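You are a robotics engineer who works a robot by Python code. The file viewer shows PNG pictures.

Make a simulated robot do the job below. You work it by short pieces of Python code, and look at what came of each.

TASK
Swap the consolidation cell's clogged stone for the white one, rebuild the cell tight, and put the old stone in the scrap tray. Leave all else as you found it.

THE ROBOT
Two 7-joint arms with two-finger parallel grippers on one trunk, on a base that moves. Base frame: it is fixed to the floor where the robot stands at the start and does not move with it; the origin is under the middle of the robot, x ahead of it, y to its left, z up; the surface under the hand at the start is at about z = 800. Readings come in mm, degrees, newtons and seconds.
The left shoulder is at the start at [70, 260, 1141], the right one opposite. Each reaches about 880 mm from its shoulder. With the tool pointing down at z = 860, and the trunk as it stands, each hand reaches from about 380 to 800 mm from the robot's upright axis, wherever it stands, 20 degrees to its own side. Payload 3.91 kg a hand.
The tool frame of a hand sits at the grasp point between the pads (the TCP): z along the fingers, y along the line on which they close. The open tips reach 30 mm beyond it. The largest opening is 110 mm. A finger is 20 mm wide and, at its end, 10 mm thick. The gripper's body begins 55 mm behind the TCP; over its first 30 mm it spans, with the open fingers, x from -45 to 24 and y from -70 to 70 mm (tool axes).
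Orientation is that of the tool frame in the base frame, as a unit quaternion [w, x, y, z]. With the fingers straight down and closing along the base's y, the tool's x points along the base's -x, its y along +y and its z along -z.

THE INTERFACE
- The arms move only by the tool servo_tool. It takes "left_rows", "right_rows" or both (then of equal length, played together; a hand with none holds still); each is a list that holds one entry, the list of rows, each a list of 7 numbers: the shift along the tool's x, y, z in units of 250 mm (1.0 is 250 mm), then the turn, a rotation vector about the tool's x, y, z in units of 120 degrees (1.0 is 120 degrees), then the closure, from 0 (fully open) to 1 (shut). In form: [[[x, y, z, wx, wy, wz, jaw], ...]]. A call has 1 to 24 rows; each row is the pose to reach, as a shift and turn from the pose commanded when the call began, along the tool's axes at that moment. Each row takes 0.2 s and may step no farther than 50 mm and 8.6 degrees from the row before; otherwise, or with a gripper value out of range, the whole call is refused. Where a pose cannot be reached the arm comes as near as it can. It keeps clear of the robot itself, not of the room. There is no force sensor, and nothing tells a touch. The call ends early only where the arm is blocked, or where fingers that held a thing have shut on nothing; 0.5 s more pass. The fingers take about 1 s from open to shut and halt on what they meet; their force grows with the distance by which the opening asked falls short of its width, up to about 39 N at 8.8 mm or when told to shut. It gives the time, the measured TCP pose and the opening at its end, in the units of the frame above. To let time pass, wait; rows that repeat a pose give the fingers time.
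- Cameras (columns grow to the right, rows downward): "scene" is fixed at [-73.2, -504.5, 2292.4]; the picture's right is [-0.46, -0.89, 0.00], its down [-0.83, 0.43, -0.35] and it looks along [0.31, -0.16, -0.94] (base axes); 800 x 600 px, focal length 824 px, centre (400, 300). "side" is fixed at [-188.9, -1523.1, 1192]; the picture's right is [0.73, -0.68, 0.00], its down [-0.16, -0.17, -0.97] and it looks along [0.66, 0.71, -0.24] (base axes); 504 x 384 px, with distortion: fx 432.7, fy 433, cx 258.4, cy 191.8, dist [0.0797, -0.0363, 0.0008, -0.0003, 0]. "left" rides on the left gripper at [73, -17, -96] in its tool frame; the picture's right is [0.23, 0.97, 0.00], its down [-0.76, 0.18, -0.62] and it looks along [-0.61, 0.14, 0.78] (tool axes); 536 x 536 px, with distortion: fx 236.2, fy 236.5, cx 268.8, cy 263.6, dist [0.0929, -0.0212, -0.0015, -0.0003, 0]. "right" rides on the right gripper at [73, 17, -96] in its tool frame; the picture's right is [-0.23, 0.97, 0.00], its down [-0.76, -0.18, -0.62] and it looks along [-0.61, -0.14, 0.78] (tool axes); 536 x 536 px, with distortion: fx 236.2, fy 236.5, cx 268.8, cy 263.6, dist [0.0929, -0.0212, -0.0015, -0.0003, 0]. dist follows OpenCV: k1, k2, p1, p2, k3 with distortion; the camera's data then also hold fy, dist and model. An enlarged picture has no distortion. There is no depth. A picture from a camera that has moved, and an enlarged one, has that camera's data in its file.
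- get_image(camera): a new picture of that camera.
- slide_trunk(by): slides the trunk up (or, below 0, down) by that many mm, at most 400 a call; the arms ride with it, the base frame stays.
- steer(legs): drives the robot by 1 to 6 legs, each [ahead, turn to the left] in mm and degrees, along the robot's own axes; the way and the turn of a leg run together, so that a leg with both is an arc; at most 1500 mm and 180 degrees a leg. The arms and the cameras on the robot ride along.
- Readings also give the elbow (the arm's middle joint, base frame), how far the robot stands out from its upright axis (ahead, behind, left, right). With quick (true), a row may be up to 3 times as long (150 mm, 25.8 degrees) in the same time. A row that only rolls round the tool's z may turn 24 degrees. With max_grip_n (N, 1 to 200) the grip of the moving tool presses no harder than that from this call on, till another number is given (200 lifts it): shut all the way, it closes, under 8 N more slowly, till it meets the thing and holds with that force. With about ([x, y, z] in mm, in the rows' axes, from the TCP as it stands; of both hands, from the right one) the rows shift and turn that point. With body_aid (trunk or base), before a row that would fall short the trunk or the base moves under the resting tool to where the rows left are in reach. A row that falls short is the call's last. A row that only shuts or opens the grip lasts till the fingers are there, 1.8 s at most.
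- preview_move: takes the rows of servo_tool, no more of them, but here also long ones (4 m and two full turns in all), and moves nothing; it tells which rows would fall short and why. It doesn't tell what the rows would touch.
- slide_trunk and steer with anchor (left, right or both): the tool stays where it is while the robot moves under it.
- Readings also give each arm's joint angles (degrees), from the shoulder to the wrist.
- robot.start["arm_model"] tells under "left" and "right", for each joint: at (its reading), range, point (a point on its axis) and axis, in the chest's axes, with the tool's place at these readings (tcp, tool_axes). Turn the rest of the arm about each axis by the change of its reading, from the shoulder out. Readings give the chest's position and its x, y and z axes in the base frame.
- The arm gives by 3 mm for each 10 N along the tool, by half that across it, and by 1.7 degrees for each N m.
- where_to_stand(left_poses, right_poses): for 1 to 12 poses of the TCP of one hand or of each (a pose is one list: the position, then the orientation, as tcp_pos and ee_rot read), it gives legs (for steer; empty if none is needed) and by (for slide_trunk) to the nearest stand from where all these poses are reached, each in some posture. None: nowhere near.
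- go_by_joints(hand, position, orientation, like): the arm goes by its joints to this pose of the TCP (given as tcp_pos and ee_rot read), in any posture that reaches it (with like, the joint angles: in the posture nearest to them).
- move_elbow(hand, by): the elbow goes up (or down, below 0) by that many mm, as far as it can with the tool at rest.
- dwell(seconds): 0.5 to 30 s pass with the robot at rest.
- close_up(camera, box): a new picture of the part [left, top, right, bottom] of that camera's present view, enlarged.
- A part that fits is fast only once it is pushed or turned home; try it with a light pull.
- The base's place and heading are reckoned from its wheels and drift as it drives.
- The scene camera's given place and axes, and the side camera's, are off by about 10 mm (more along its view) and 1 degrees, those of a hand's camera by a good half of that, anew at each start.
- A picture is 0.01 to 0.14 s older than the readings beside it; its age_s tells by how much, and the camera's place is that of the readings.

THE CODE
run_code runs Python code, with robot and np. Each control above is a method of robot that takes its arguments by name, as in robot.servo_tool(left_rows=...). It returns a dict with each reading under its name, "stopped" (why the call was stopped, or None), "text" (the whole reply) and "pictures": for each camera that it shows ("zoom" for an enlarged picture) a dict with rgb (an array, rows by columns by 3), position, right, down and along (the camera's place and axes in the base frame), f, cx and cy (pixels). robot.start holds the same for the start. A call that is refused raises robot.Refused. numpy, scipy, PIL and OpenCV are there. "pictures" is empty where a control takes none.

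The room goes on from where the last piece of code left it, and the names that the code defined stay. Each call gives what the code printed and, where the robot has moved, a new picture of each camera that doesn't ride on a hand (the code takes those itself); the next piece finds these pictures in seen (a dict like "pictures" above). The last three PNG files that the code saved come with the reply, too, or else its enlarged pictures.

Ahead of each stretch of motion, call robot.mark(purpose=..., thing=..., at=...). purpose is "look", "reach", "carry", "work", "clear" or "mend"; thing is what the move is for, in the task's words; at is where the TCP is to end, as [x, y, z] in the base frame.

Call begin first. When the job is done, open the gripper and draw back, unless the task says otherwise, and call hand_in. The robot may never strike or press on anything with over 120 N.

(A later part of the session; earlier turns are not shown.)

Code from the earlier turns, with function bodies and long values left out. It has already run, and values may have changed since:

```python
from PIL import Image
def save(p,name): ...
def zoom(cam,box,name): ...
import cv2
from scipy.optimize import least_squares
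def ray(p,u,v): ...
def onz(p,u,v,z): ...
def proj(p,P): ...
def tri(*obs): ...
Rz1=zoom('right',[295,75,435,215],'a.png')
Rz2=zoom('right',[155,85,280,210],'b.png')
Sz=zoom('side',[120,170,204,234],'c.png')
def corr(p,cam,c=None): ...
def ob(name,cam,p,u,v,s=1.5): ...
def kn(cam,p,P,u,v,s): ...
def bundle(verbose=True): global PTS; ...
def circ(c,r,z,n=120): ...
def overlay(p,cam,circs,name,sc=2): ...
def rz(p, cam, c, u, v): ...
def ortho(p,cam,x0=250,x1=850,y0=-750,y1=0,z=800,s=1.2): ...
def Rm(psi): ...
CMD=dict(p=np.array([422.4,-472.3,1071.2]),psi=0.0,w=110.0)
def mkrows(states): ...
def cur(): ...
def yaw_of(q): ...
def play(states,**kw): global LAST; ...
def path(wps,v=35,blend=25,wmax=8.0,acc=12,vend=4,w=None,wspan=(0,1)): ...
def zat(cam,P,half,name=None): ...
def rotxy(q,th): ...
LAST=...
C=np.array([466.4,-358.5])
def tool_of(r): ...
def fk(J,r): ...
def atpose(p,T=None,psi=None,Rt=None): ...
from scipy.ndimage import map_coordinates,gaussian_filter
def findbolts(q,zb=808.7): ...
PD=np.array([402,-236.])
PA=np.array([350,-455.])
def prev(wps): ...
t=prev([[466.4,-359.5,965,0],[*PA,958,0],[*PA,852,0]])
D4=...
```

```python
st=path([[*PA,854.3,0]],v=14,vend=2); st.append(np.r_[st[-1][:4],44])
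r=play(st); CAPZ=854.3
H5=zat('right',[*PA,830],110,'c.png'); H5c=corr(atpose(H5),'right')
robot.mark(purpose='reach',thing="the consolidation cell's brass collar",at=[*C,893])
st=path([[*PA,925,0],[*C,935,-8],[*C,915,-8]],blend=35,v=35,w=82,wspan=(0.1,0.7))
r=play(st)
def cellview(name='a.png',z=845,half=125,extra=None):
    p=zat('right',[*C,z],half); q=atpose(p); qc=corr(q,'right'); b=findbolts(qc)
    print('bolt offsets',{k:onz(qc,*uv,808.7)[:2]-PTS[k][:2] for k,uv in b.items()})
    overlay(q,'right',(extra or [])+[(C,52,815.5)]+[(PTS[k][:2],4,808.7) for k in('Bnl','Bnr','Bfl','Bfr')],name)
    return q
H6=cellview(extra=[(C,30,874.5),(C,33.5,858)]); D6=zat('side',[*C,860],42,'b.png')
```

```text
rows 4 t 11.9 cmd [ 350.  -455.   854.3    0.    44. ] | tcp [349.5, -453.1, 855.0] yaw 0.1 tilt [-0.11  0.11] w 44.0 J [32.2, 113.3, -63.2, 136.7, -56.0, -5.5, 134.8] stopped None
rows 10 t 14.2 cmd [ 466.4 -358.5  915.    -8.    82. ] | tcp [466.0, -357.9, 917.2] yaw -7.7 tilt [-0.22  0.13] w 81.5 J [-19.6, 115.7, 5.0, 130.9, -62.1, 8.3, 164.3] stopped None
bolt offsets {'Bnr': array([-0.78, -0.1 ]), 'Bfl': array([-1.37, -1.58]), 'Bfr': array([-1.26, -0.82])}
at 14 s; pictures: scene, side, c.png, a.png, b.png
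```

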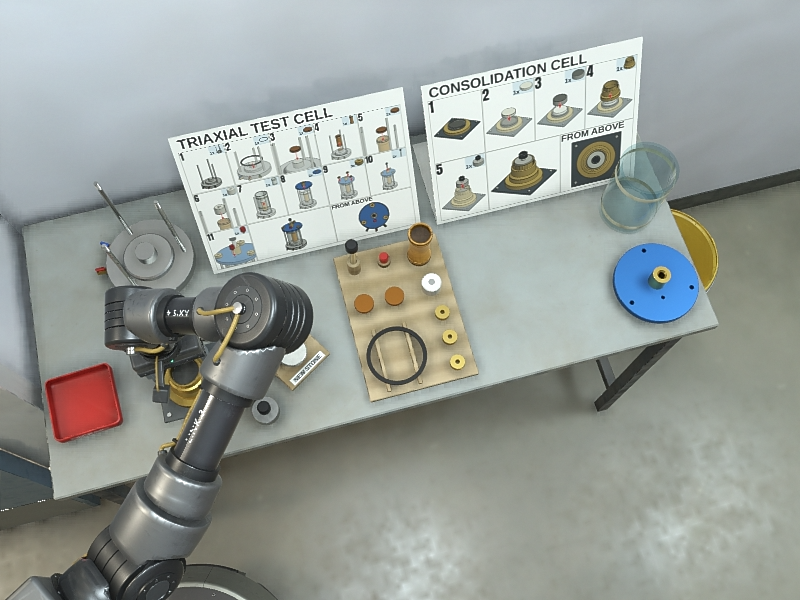

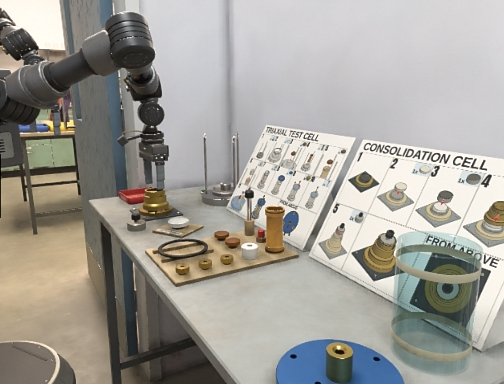

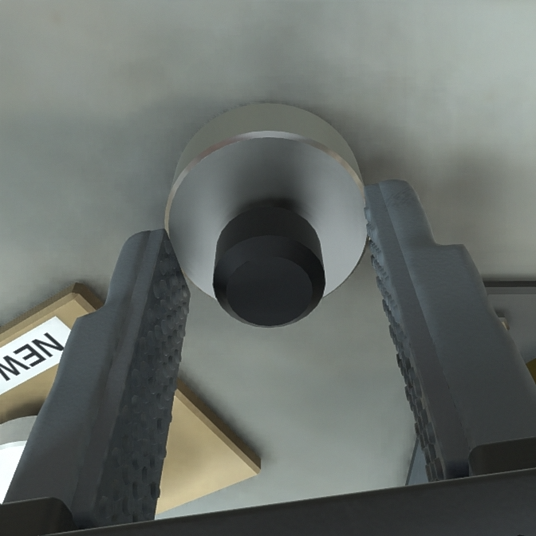

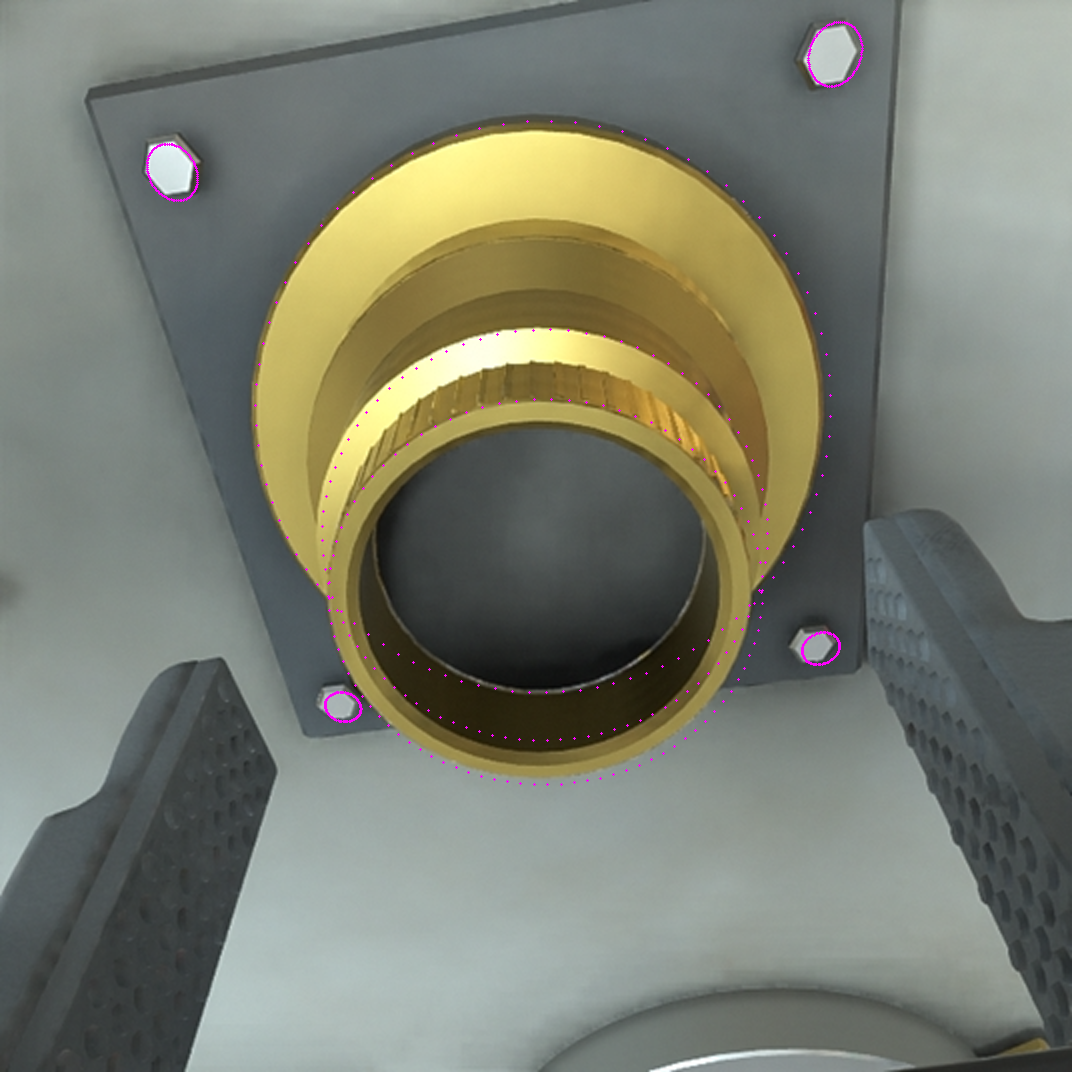

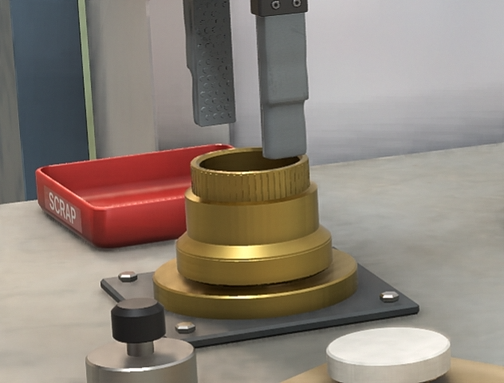

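```python
def edges(q,c,r,z,arcs=((0,360),),search=8,chan=None,sign=0,step=3):
    im=gaussian_filter(np.asarray(q['rgb']).astype(float),(0.8,0.8,0)); out=[]
    for a0,a1 in arcs:
        for a in np.radians(np.arange(a0,a1,step)):
            e=np.array([np.cos(a),np.sin(a),0]); P=np.r_[c,z]+r*e
            p0,p1,p2=proj(q,[P,P+0.5*np.array([-e[1],e[0],0]),P+0.5*e]); t=(p1-p0)/np.linalg.norm(p1-p0); n=np.array([t[1],-t[0]])
            if n@(p2-p0)<0: n=-n
            s=np.arange(-search,search+.01,0.25); uv=p0+s[:,None]*n
            if uv.min()<1 or uv[:,0].max()>im.shape[1]-2 or uv[:,1].max()>im.shape[0]-2: continue
            V=np.stack([map_coordinates(im[...,k],[uv[:,1],uv[:,0]],order=1) for k in range(3)],1); G=np.gradient(gaussian_filter(V,(2,0)),axis=0)*4
            g=np.linalg.norm(G,axis=1) if chan is None else (G@np.array(chan,float))*sign
            i=np.argmax(g)
            if 1<i<len(s)-2 and g[i]>2: out.append(uv[i])
    return np.array(out)
def fitc(q,uv,c,r,z,free='z'):
    rays=[ray(q,*p) for p in uv]; o=rays[0][0]; D=np.array([d for _,d in rays])
    def res(x):
        rr=x[2] if free=='r' else r; zz=x[2] if free=='z' else z
        P=o+D*((zz-o[2])/D[:,2])[:,None]; return np.linalg.norm(P[:,:2]-x[:2],axis=1)-rr
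    s=least_squares(res,[*c,r if free=='r' else z],loss='cauchy',f_scale=0.2)
    return s.x,round(float(np.median(np.abs(s.fun))),2),len(uv)
def fit(q,c,r,z,free='r',**kw): return fitc(q,edges(q,c,r,z,**kw),c,r,z,free)
q=corr(H6,'right')
print('base',fit(q,C,51.5,816,arcs=((50,290),),chan=[1,.5,-1.5],sign=-1))
print('collar top',fit(q,C,29.7,875,arcs=((-60,40),),chan=[1,.5,-1.5],sign=-1,free='n'))
C1=np.array([465.7,-359.4])
st=path([[*C1,892.3,-8]],v=14); st.append(np.r_[st[-1][:4],45])
r=play(st)
H7=cellview(extra=[(C1,30,874.5),(C1,33.5,858)]); D7=zat('side',[*C,860],42,'b.png')
print('base',fit(corr(H7,'right'),C,51.5,816,arcs=((70,270),),chan=[1,.5,-1.5],sign=-1))
print(LAST['text'])
```

```text
base (array([ 465.6 , -359.35,   51.39]), 0.05, 80)
collar top (array([ 464.49, -358.96,  875.  ]), 0.06, 34)
rows 4 t 15.8 cmd [ 465.7 -359.4  892.3   -8.    45. ] | tcp [464.9, -358.1, 893.2] yaw -7.7 tilt [-0.31  0.48] w 58.6 J [-23.6, 114.1, 5.0, 130.4, -60.3, 4.6, 163.3] stopped None
bolt offsets {'Bnr': array([-0.05, -1.02])}
base (array([ 466.83, -360.11,   51.73]), 0.05, 67)
time: 15.8
left_tcp_pos: [308.1, 74.1, 1051.6]
left_ee_rot: [-0.002, -0.159, 0.987, -0.001]
left_gripper_width: 110.1
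left_joint angles: [129.5, -2.8, -91.6, 120.7, -64.2, 31.4, -139.5]
left_elbow: [275.3, 308.2, 1377.7]
right_tcp_pos: [464.9, -358.1, 893.2]
right_ee_rot: [-0.003, 0.067, 0.998, 0.004]
right_gripper_width: 58.6
right_joint angles: [-23.6, 114.1, 5.0, 130.4, -60.3, 4.6, 163.3]
right_elbow: [341.5, -525.9, 1272.2]
right joints allow a turn about the tool's z of: [0.0, -330.0]
trunk travel left (down, up): [-650.0, 290.0]
robot x, y, heading: [0.8, -2.2, 18.0]
stands out: [444.0, 284.0, 323.0, 687.0]
chest position: [-0.1, -0.6, 1139.8]
chest axes: [[0.9505, 0.3106, -0.0003], [-0.3106, 0.9505, -0.0001], [0.0003, 0.0002, 1.0]]
at 16 s; pictures: scene, side, a.png, b.png
```

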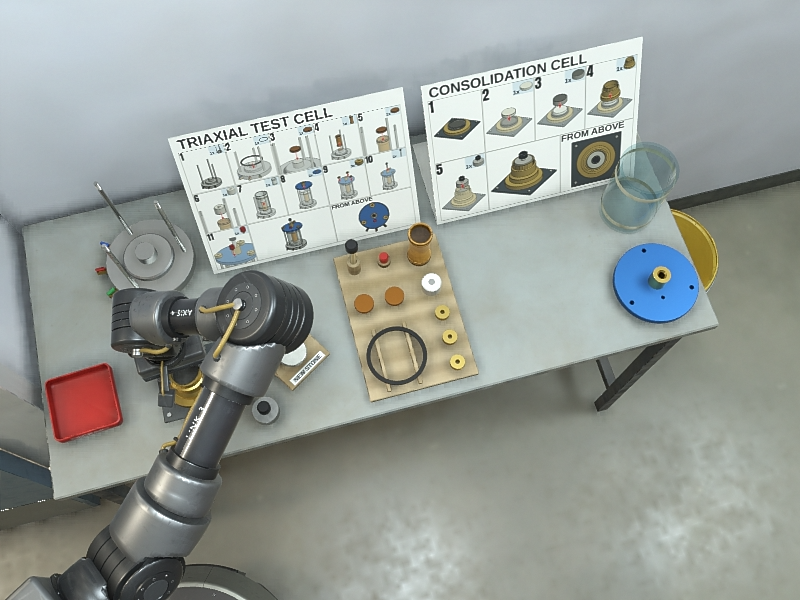

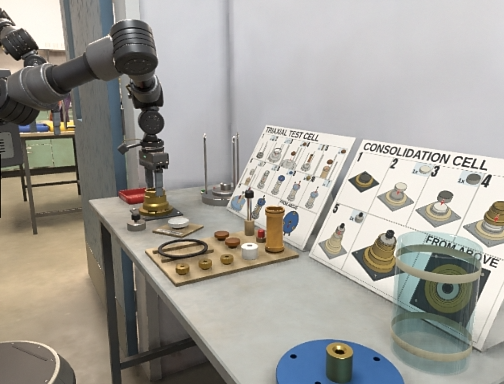

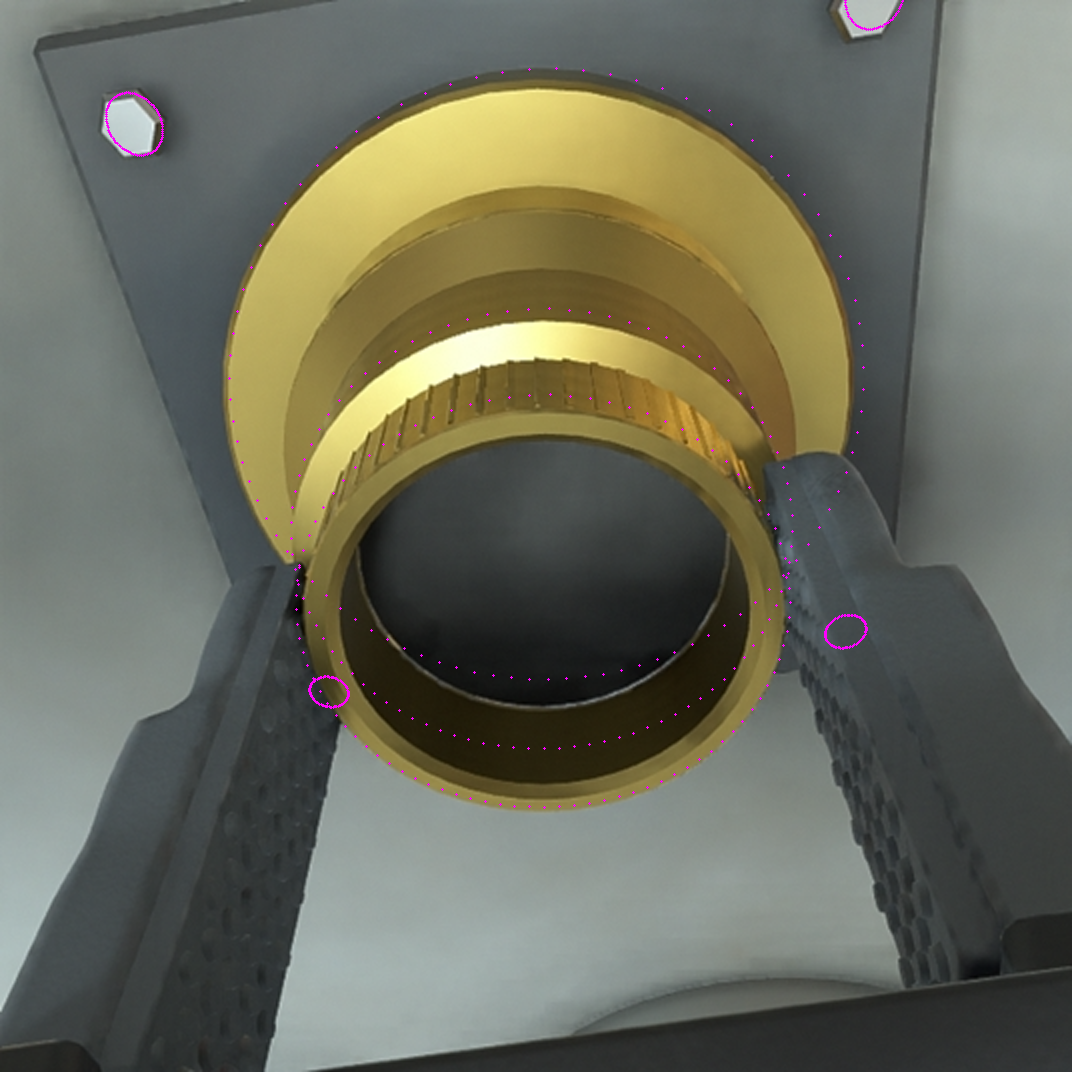

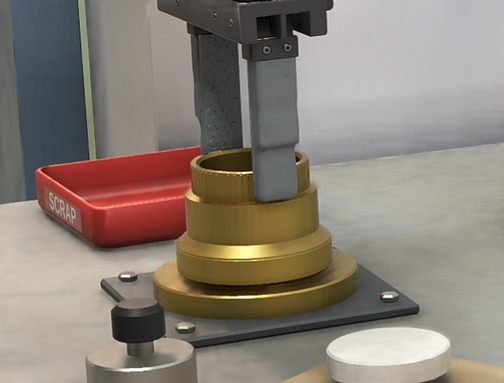

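```python
def spin(psi1,z1=None,vmax=20,a=6,w=None,vend=4,v0=3,xy=None):
    s0=cur(); L=abs(psi1-s0[3]); ss=np.linspace(0,L,500)
    vv=np.minimum(vmax,np.minimum(np.sqrt(v0**2+2*a*ss),np.sqrt(vend**2+2*a*(L-ss))))
    T=np.r_[0,np.cumsum(np.diff(ss)/(0.5*(vv[1:]+vv[:-1])))]; n=int(np.ceil(T[-1])); f=np.interp(np.linspace(0,T[-1],n+1)[1:],T,ss)/L
    s1=s0.copy(); s1[3]=psi1
    if z1 is not None: s1[2]=z1
    if w is not None: s1[4]=w
    if xy is not None: s1[:2]=xy
    return [s0+(s1-s0)*k for k in f]
SB=[112,165,196,229]
def sidez(name=None):
    p=robot.close_up(camera='side',box=SB)['pictures']['zoom']
    if name: Image.fromarray(cv2.resize(np.asarray(p['rgb']).astype(np.uint8),None,fx=2,fy=2,interpolation=cv2.INTER_CUBIC)).save(name)
    return p
def prof(p,r=39.5,z0=812,z1=842,da=(-35,35)):
    q=corr(p,'side'); a0=np.arctan2(q['position'][1]-C[1],q['position'][0]-C[0]); zs=np.arange(z0,z1,0.1)
    g=np.asarray(p['rgb']).astype(float).mean(2); A=a0+np.radians(np.linspace(*da,60)); out=[]
    for z in zs:
        uv=proj(q,np.stack([C[0]+r*np.cos(A),C[1]+r*np.sin(A),np.full(60,z)],1)); out.append(map_coordinates(g,[uv[:,1],uv[:,0]],order=1).mean())
    return zs,np.array(out)
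def collar_z(p):
    zs,v=prof(p); g=np.gradient(gaussian_filter(np.log(v+10),3)); m=(zs>817)&(zs<832); i=np.argmax(np.where(m,g,-9)); w=np.clip(g[i-6:i+7],0,None)**2
    return round(float((zs[i-6:i+7]*w).sum()/w.sum()),2)
DT=sidez(); ZT=collar_z(DT); print('tight bottom edge',ZT,collar_z(Sz),collar_z(D6))
robot.mark(purpose='work',thing="the consolidation cell's brass collar",at=[*C1,894])
r=play(spin(112,893.0,vmax=18,a=5))
H8=cellview(extra=[(C1,30,875.2),(C1,33.5,858.7)]); D8=sidez('b.png'); print(collar_z(D8))
```

```text
tight bottom edge 819.8 819.81 819.8
rows 10 t 18.2 cmd [ 465.7 -359.4  893.   112.    45. ] | tcp [464.9, -358.1, 894.0] yaw 112.4 tilt [-0.38  0.25] w 58.1 J [-23.4, 115.2, 3.9, 130.2, -59.0, 4.8, 43.2] stopped None
bolt offsets {'Bnr': array([-0.83,  0.26]), 'Bfl': array([-0.65, -0.22])}
820.39
at 18 s; pictures: scene, side, a.png, b.png
```

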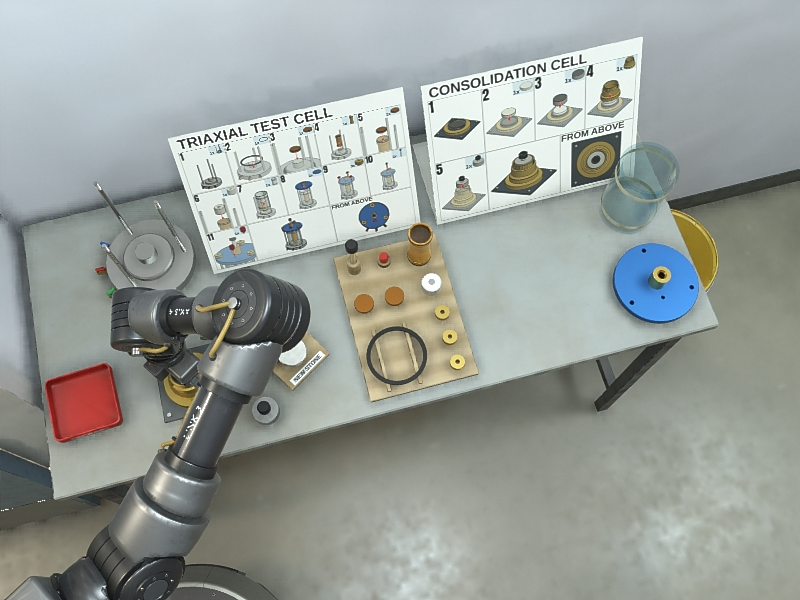

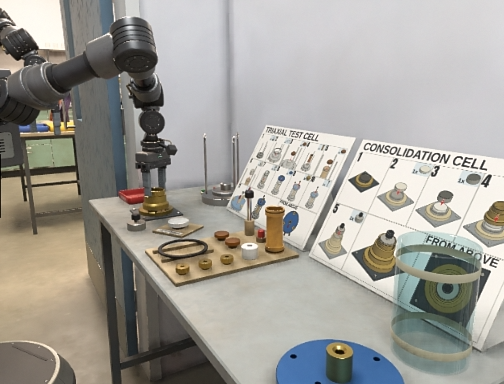

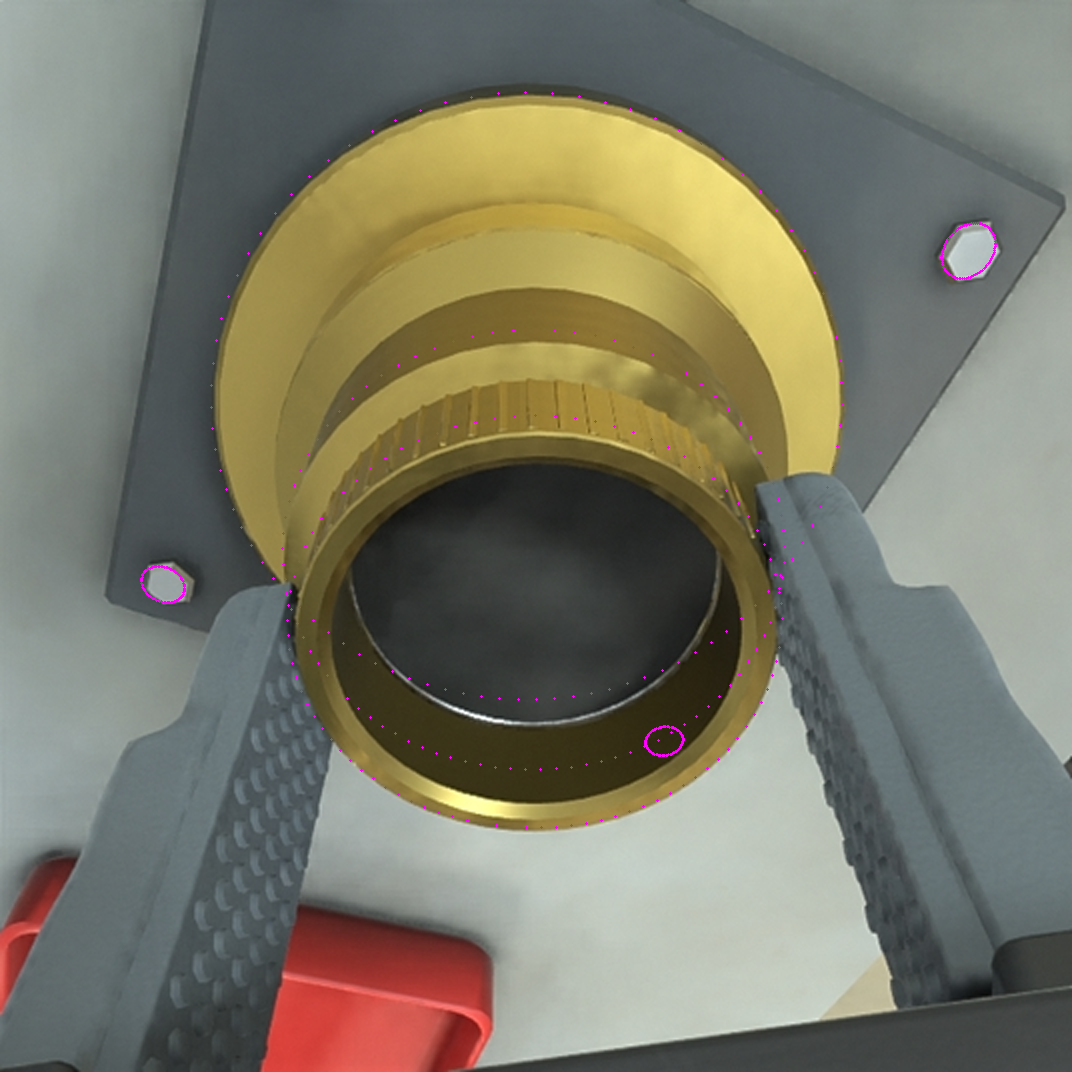

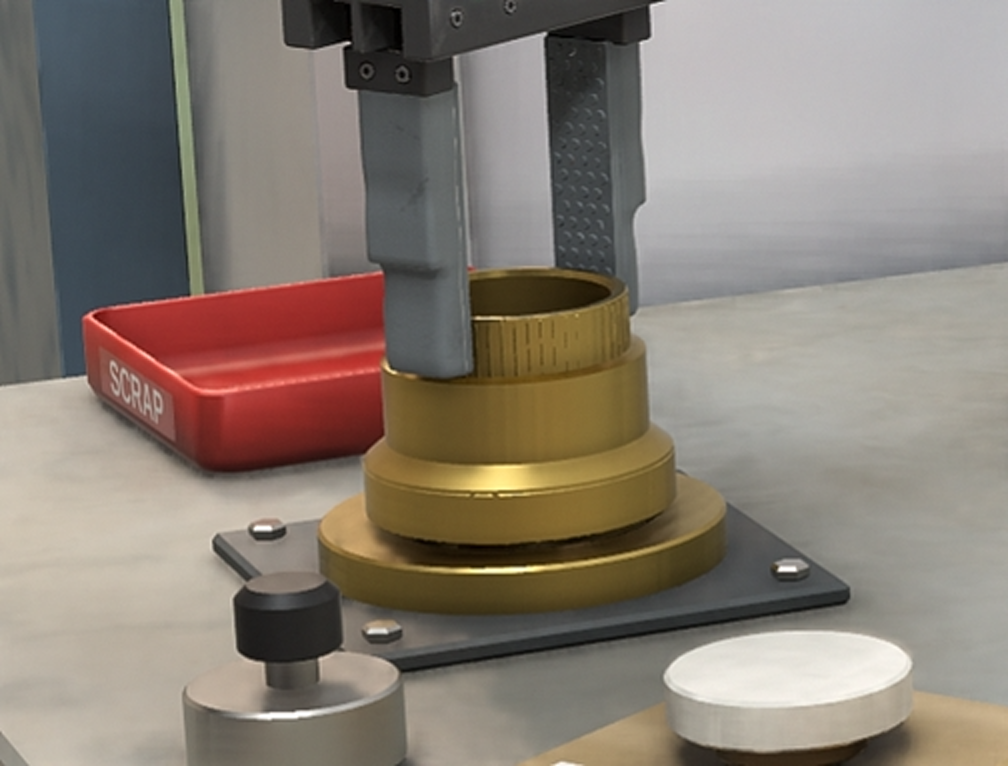

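```python
r=play(spin(318,896.5,vmax=22,a=6))
H9=cellview(extra=[(C1,30,876.3),(C1,33.5,859.8)]); D9=sidez('b.png'); print(collar_z(D9))
print([l for l in LAST['text'].split('\n') if 'allow' in l])
```

```text
rows 12 t 20.9 cmd [ 465.7 -359.4  896.5  318.    45. ] | tcp [465.0, -356.9, 894.9] yaw -41.7 tilt [-0.45  0.42] w 58.1 J [-23.0, 116.7, 2.2, 130.4, -56.8, 5.2, -162.4] stopped None
bolt offsets {'Bnr': array([-0.42, -3.28]), 'Bfl': array([ 1.4 , -2.67])}
821.54
["right joints allow a turn about the tool's z of: [330.0, -10.0]"]
at 21 s; pictures: scene, side, a.png, b.png
```

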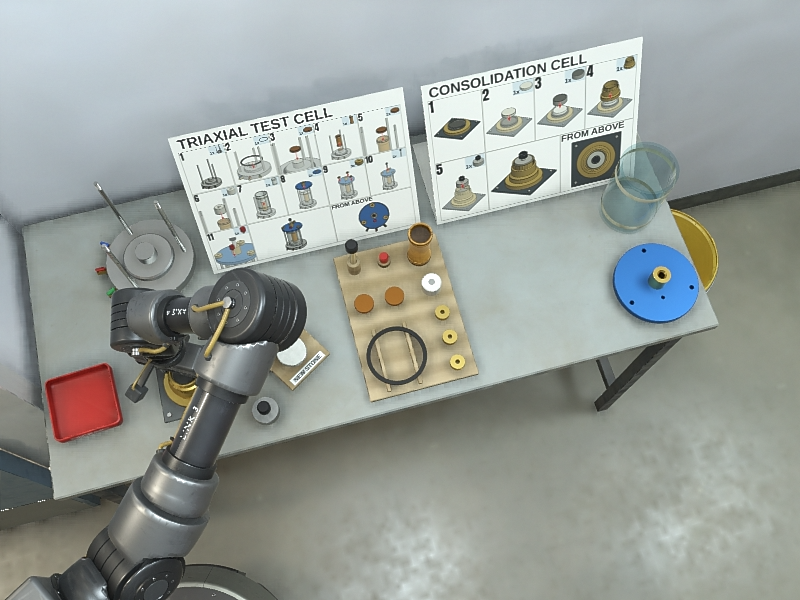

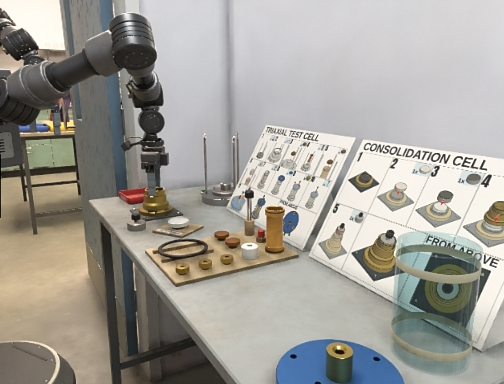

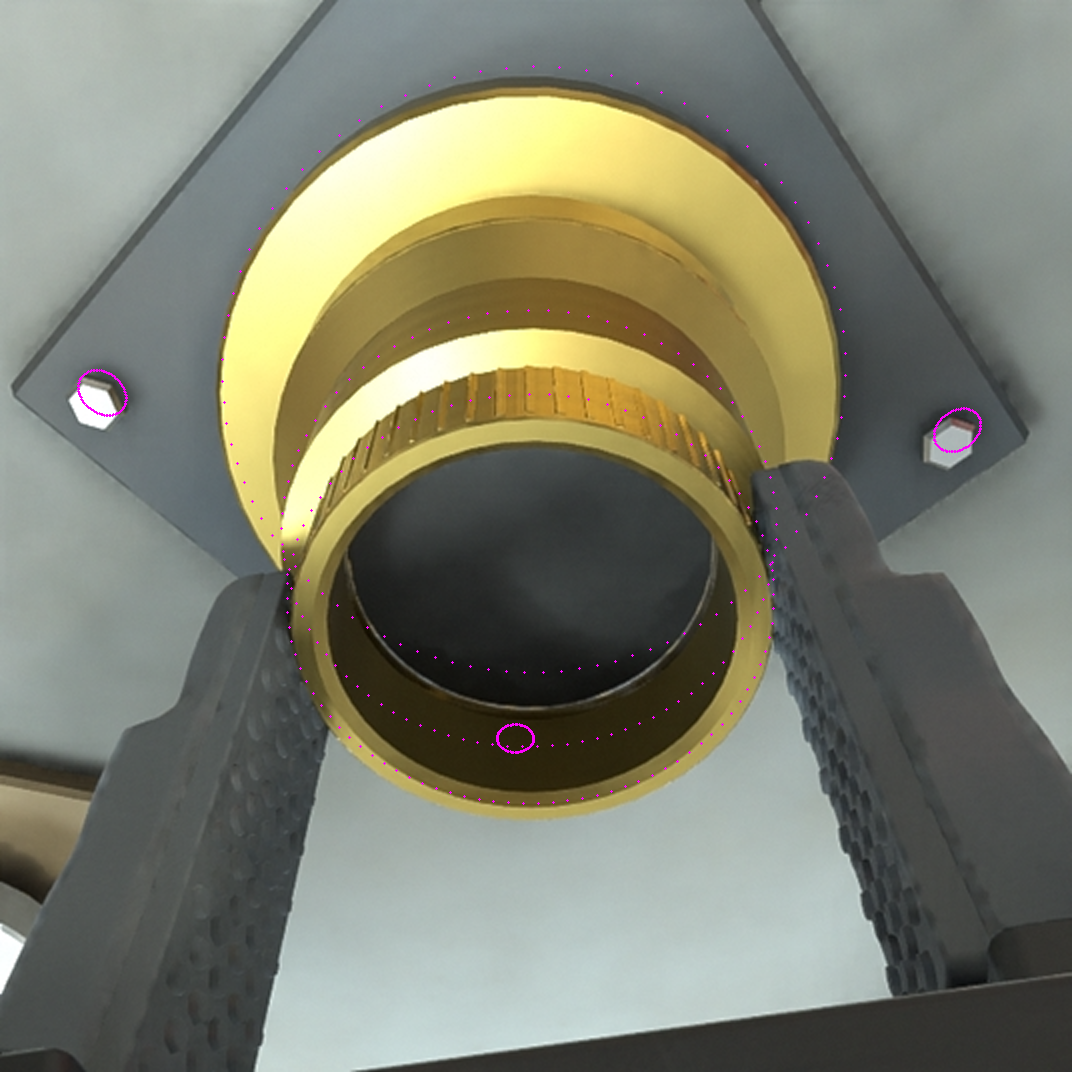

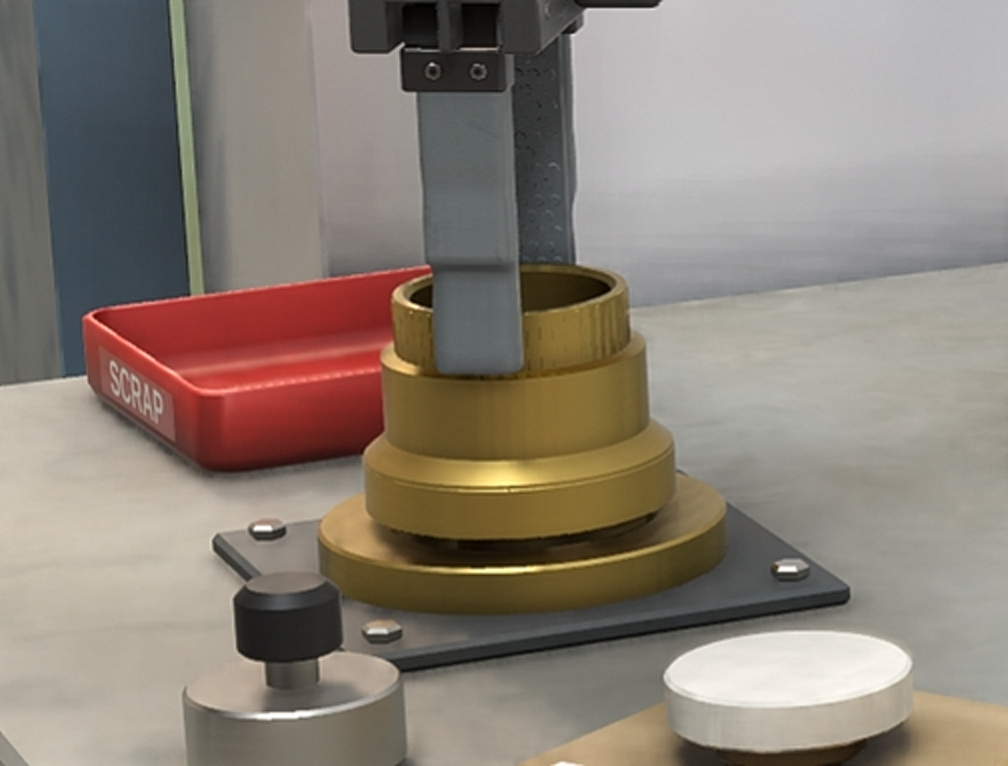

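```python
s=cur(); s[2]=894.2; s[4]=76
keep=dict(CMD); CMD.update(p=s[:3].copy(),w=76.); back=spin(-8,894.2,vmax=23.5,a=9,v0=5,vend=6); CMD.update(keep)
r=play([s]+back)
H10=cellview(extra=[(C1,30,876.3),(C1,33.5,859.8)]); D10=sidez('b.png'); print(collar_z(D10))
print('base',fit(corr(H10,'right'),C,51.5,816,arcs=((70,270),),chan=[1,.5,-1.5],sign=-1,search=12))
```

```text
rows 17 t 24.9 cmd [ 465.7 -359.4  894.2   -8.    76. ] | tcp [464.7, -358.4, 894.9] yaw -8.0 tilt [-0.21  0.24] w 76.4 J [-23.2, 113.7, 5.4, 130.4, -61.1, 4.7, 163.7] stopped None
bolt offsets {'Bnr': array([-0.52,  0.27]), 'Bfl': array([-1.33, -0.22])}
821.55
base (array([ 465.91, -358.24,   51.66]), 0.06, 67)
at 25 s; pictures: scene, side, a.png, b.png
```

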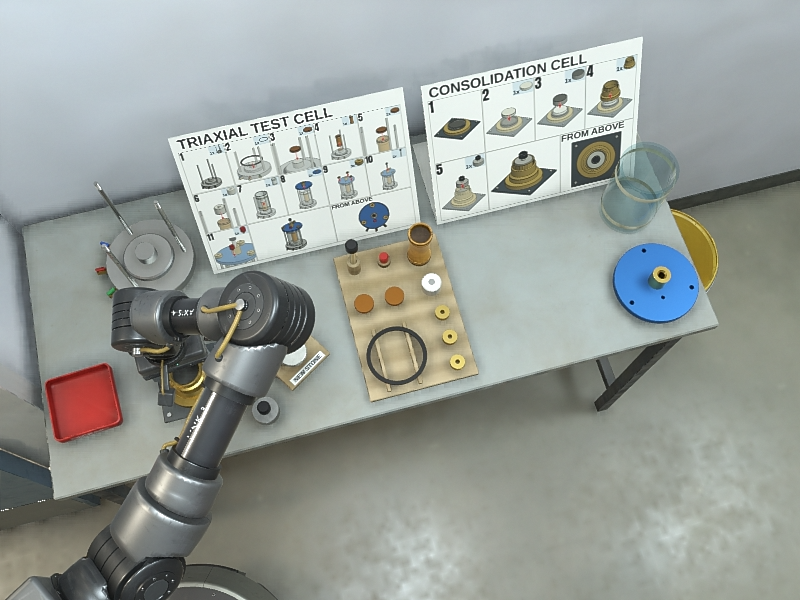

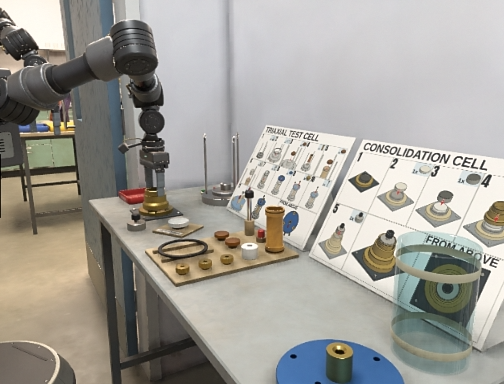

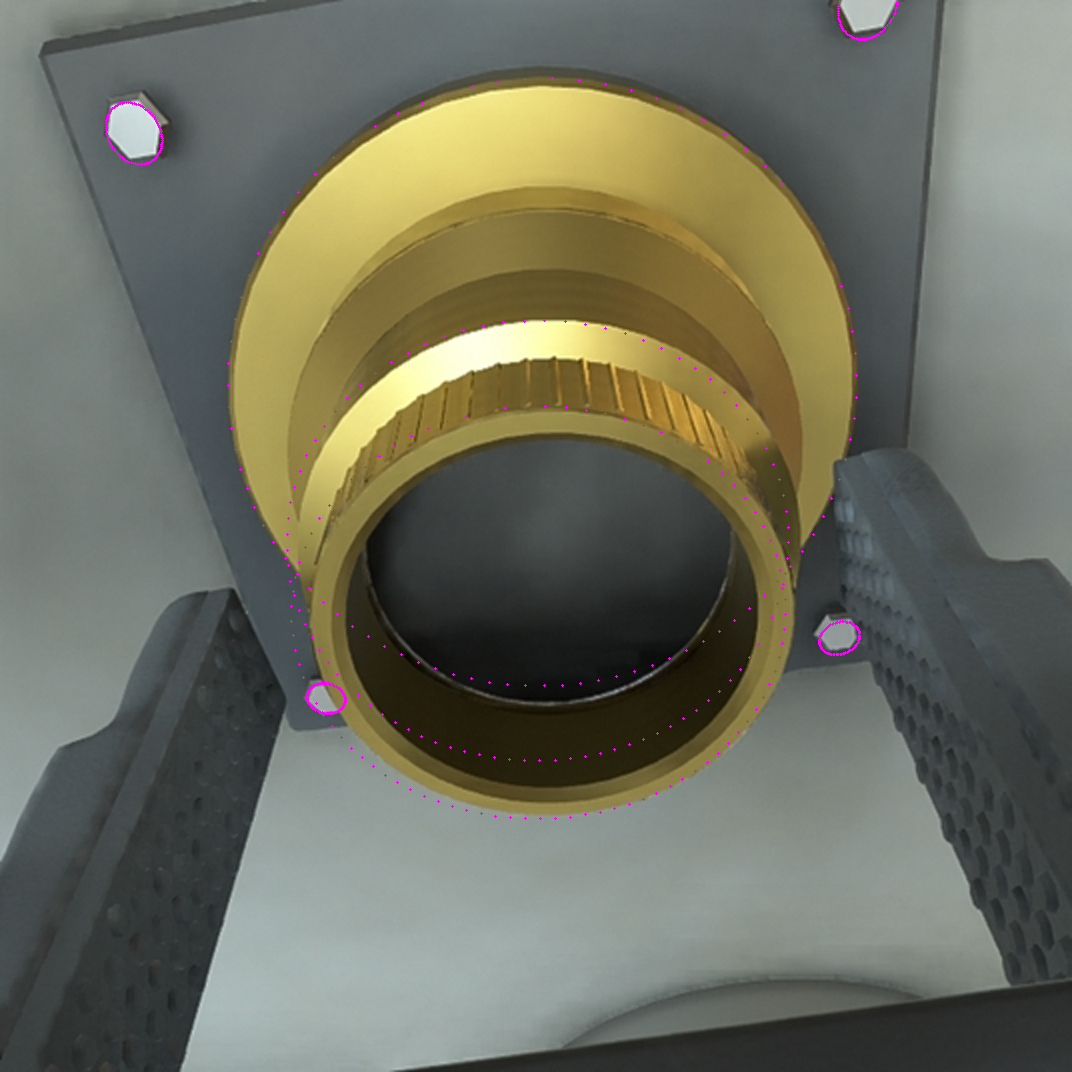

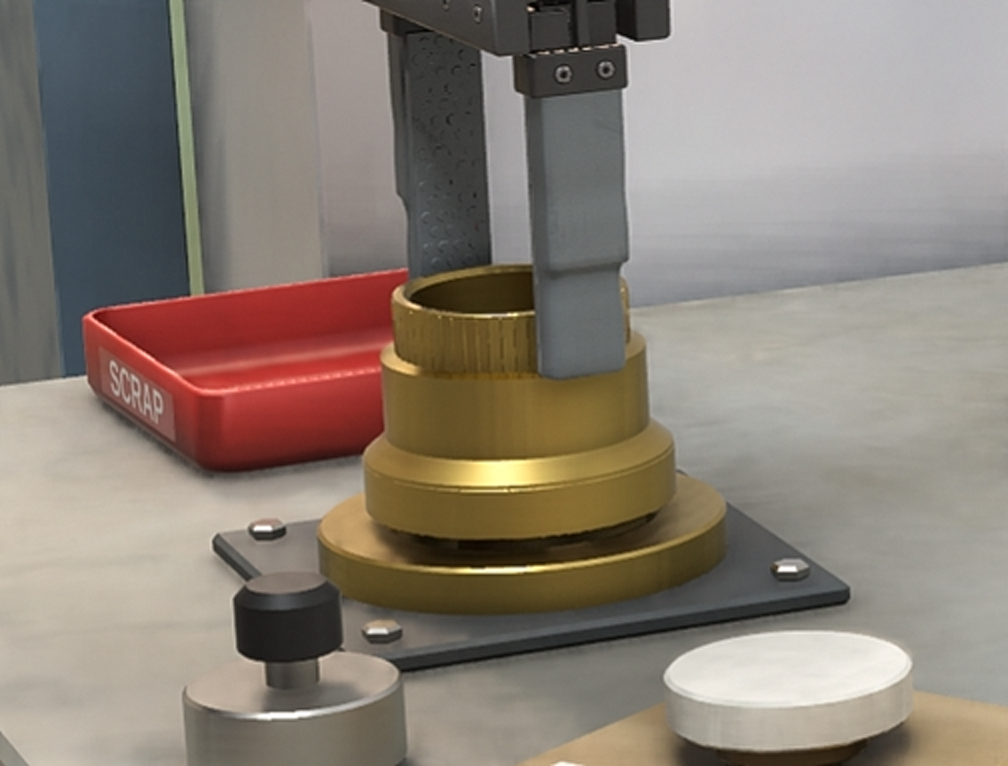

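```python
C1=np.array([466.0,-358.4])
def after(s,fn):
    keep=dict(CMD); CMD.update(p=np.array(s[:3],float),psi=float(s[3]),w=float(s[4]))
    try: return fn()
    finally: CMD.update(keep)
s1=np.r_[C1,894.2,-8,68]; s2=np.r_[C1,894.2,-8,45]
r=play([s1,s2]+after(s2,lambda:spin(150,898.0,vmax=22,a=6)))
D11=sidez('b.png'); zc=collar_z(D11); print(zc,'thread predicts',819.8+1.93*(326+158)/360)
if zc<819.8+1.93*(326+158)/360+0.4 and zc>819.8+1.93*(326+158)/360-0.3:
    r=play(spin(318,899.0,vmax=22,a=6))
    D11=sidez('b.png'); zc=collar_z(D11); print(zc,'thread predicts',819.8+1.93*(326+326)/360)
H11=cellview()
```

```text
rows 12 t 28.1 cmd [ 466.  -358.4  898.   150.    45. ] | tcp [466.6, -356.8, 895.6] yaw 150.3 tilt [-0.14 -0.08] w 58.2 J [-23.3, 115.6, 4.0, 130.7, -59.0, 4.7, 5.9] stopped None
822.5 thread predicts 822.3947777777777
rows 11 t 30.6 cmd [ 466.  -358.4  899.   318.    45. ] | tcp [465.4, -357.5, 896.4] yaw -41.7 tilt [-0.28  0.23] w 58.1 J [-22.8, 116.5, 2.5, 130.5, -57.5, 5.2, -162.3] stopped None
823.42 thread predicts 823.2954444444443
bolt offsets {'Bnr': array([-0.56, -2.13]), 'Bfl': array([ 1.67, -1.44])}
at 31 s; pictures: scene, side, b.png, a.png
```

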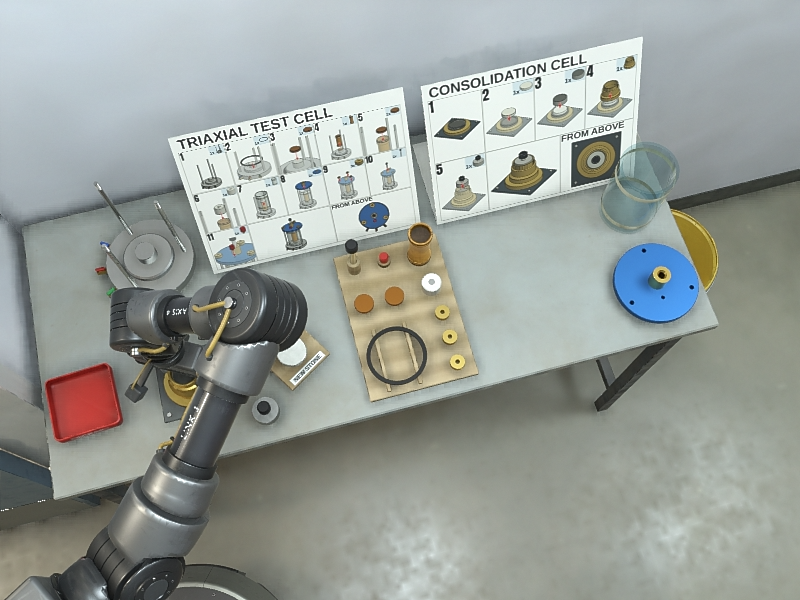

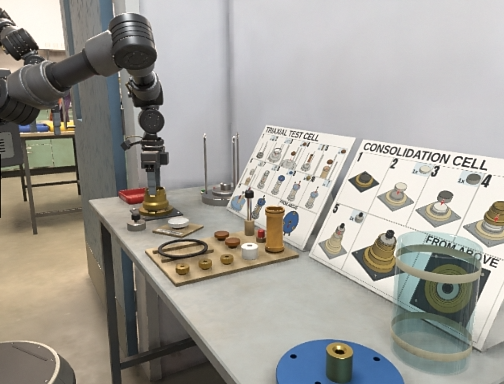

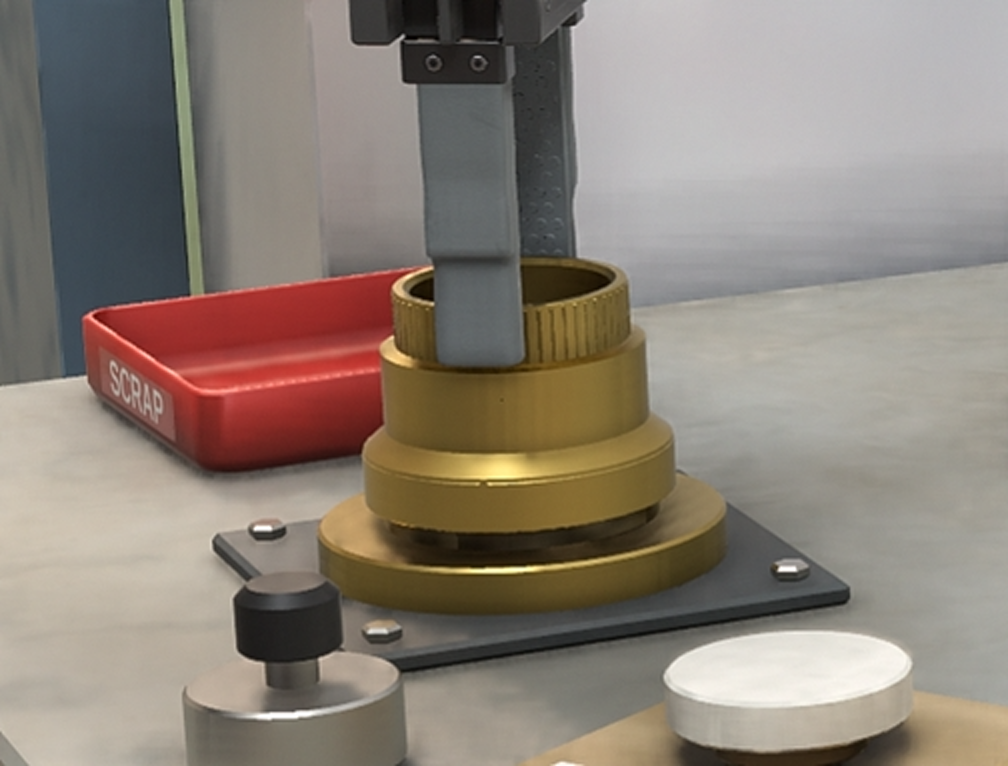

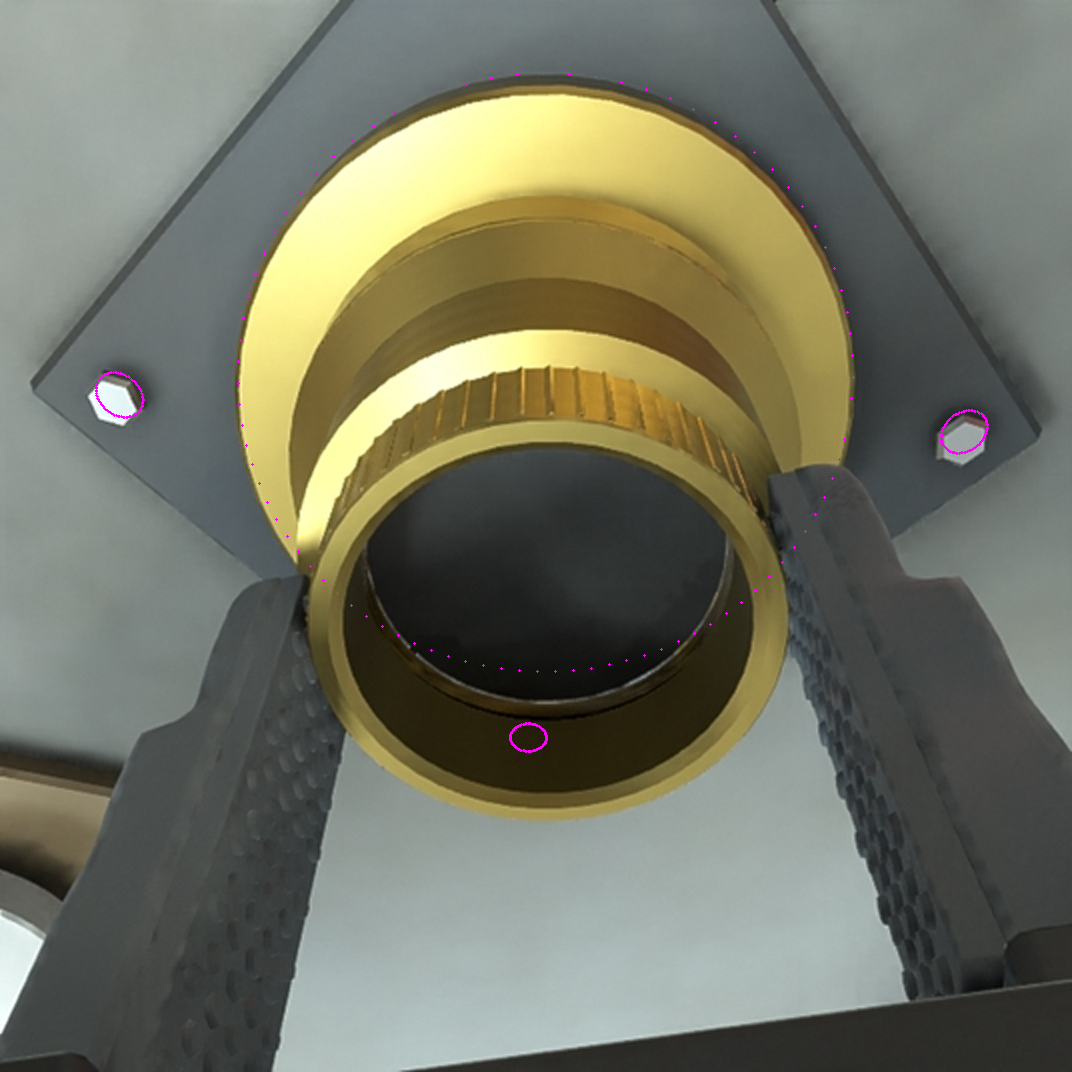

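```python
def rewind(psi,z,w=76):
    s=cur(); s[2]=z; s[4]=w
    return [s]+after(s,lambda:spin(psi,z,vmax=23.5,a=9,v0=5,vend=6))
st=rewind(-8,896.0); st.append(np.r_[st[-1][:4],45]); r=play(st)
TOT=652
for psi in (110,262,318):
    tot=TOT+psi+8; zp=819.8+2*tot/360
    r=play(spin(psi,896+2*(psi+8)/360+3.2,vmax=22,a=6))
    D12=sidez('b.png'); zc=collar_z(D12); print(tot,zc,'thread predicts',zp)
    if abs(zc-zp)>0.3: break
H12=cellview()
```

```text
rows 18 t 35.1 cmd [ 466.  -358.4  896.    -8.    45. ] | tcp [465.1, -357.9, 896.2] yaw -7.6 tilt [0.27 0.56] w 58.2 J [-22.5, 114.3, 4.3, 130.7, -60.1, 4.7, 163.4] stopped None
rows 8 t 37.1 cmd [ 466.   -358.4   899.86  110.     45.  ] | tcp [464.1, -357.3, 898.5] yaw 110.4 tilt [-0.25  0.04] w 58.3 J [-22.7, 115.4, 4.2, 130.7, -59.7, 5.2, 45.8] stopped None
770 824.13 thread predicts 824.0777777777778
rows 10 t 39.4 cmd [ 466.  -358.4  900.7  262.    45. ] | tcp [466.2, -357.8, 898.4] yaw -97.4 tilt [-0.07  0.25] w 58.3 J [-22.2, 116.2, 2.9, 130.9, -58.2, 5.2, -106.2] stopped None
922 824.93 thread predicts 824.9222222222222
rows 6 t 41.0 cmd [ 466.   -358.4   901.01  318.     45.  ] | tcp [465.8, -357.9, 898.7] yaw -41.6 tilt [-0.17  0.19] w 58.3 J [-22.5, 116.7, 2.7, 130.7, -57.7, 5.4, -162.1] stopped None
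978 825.24 thread predicts 825.2333333333332
bolt offsets {'Bnr': array([-0.84, -1.89]), 'Bfl': array([ 1.45, -1.24])}
at 41 s; pictures: scene, side, b.png, a.png
```

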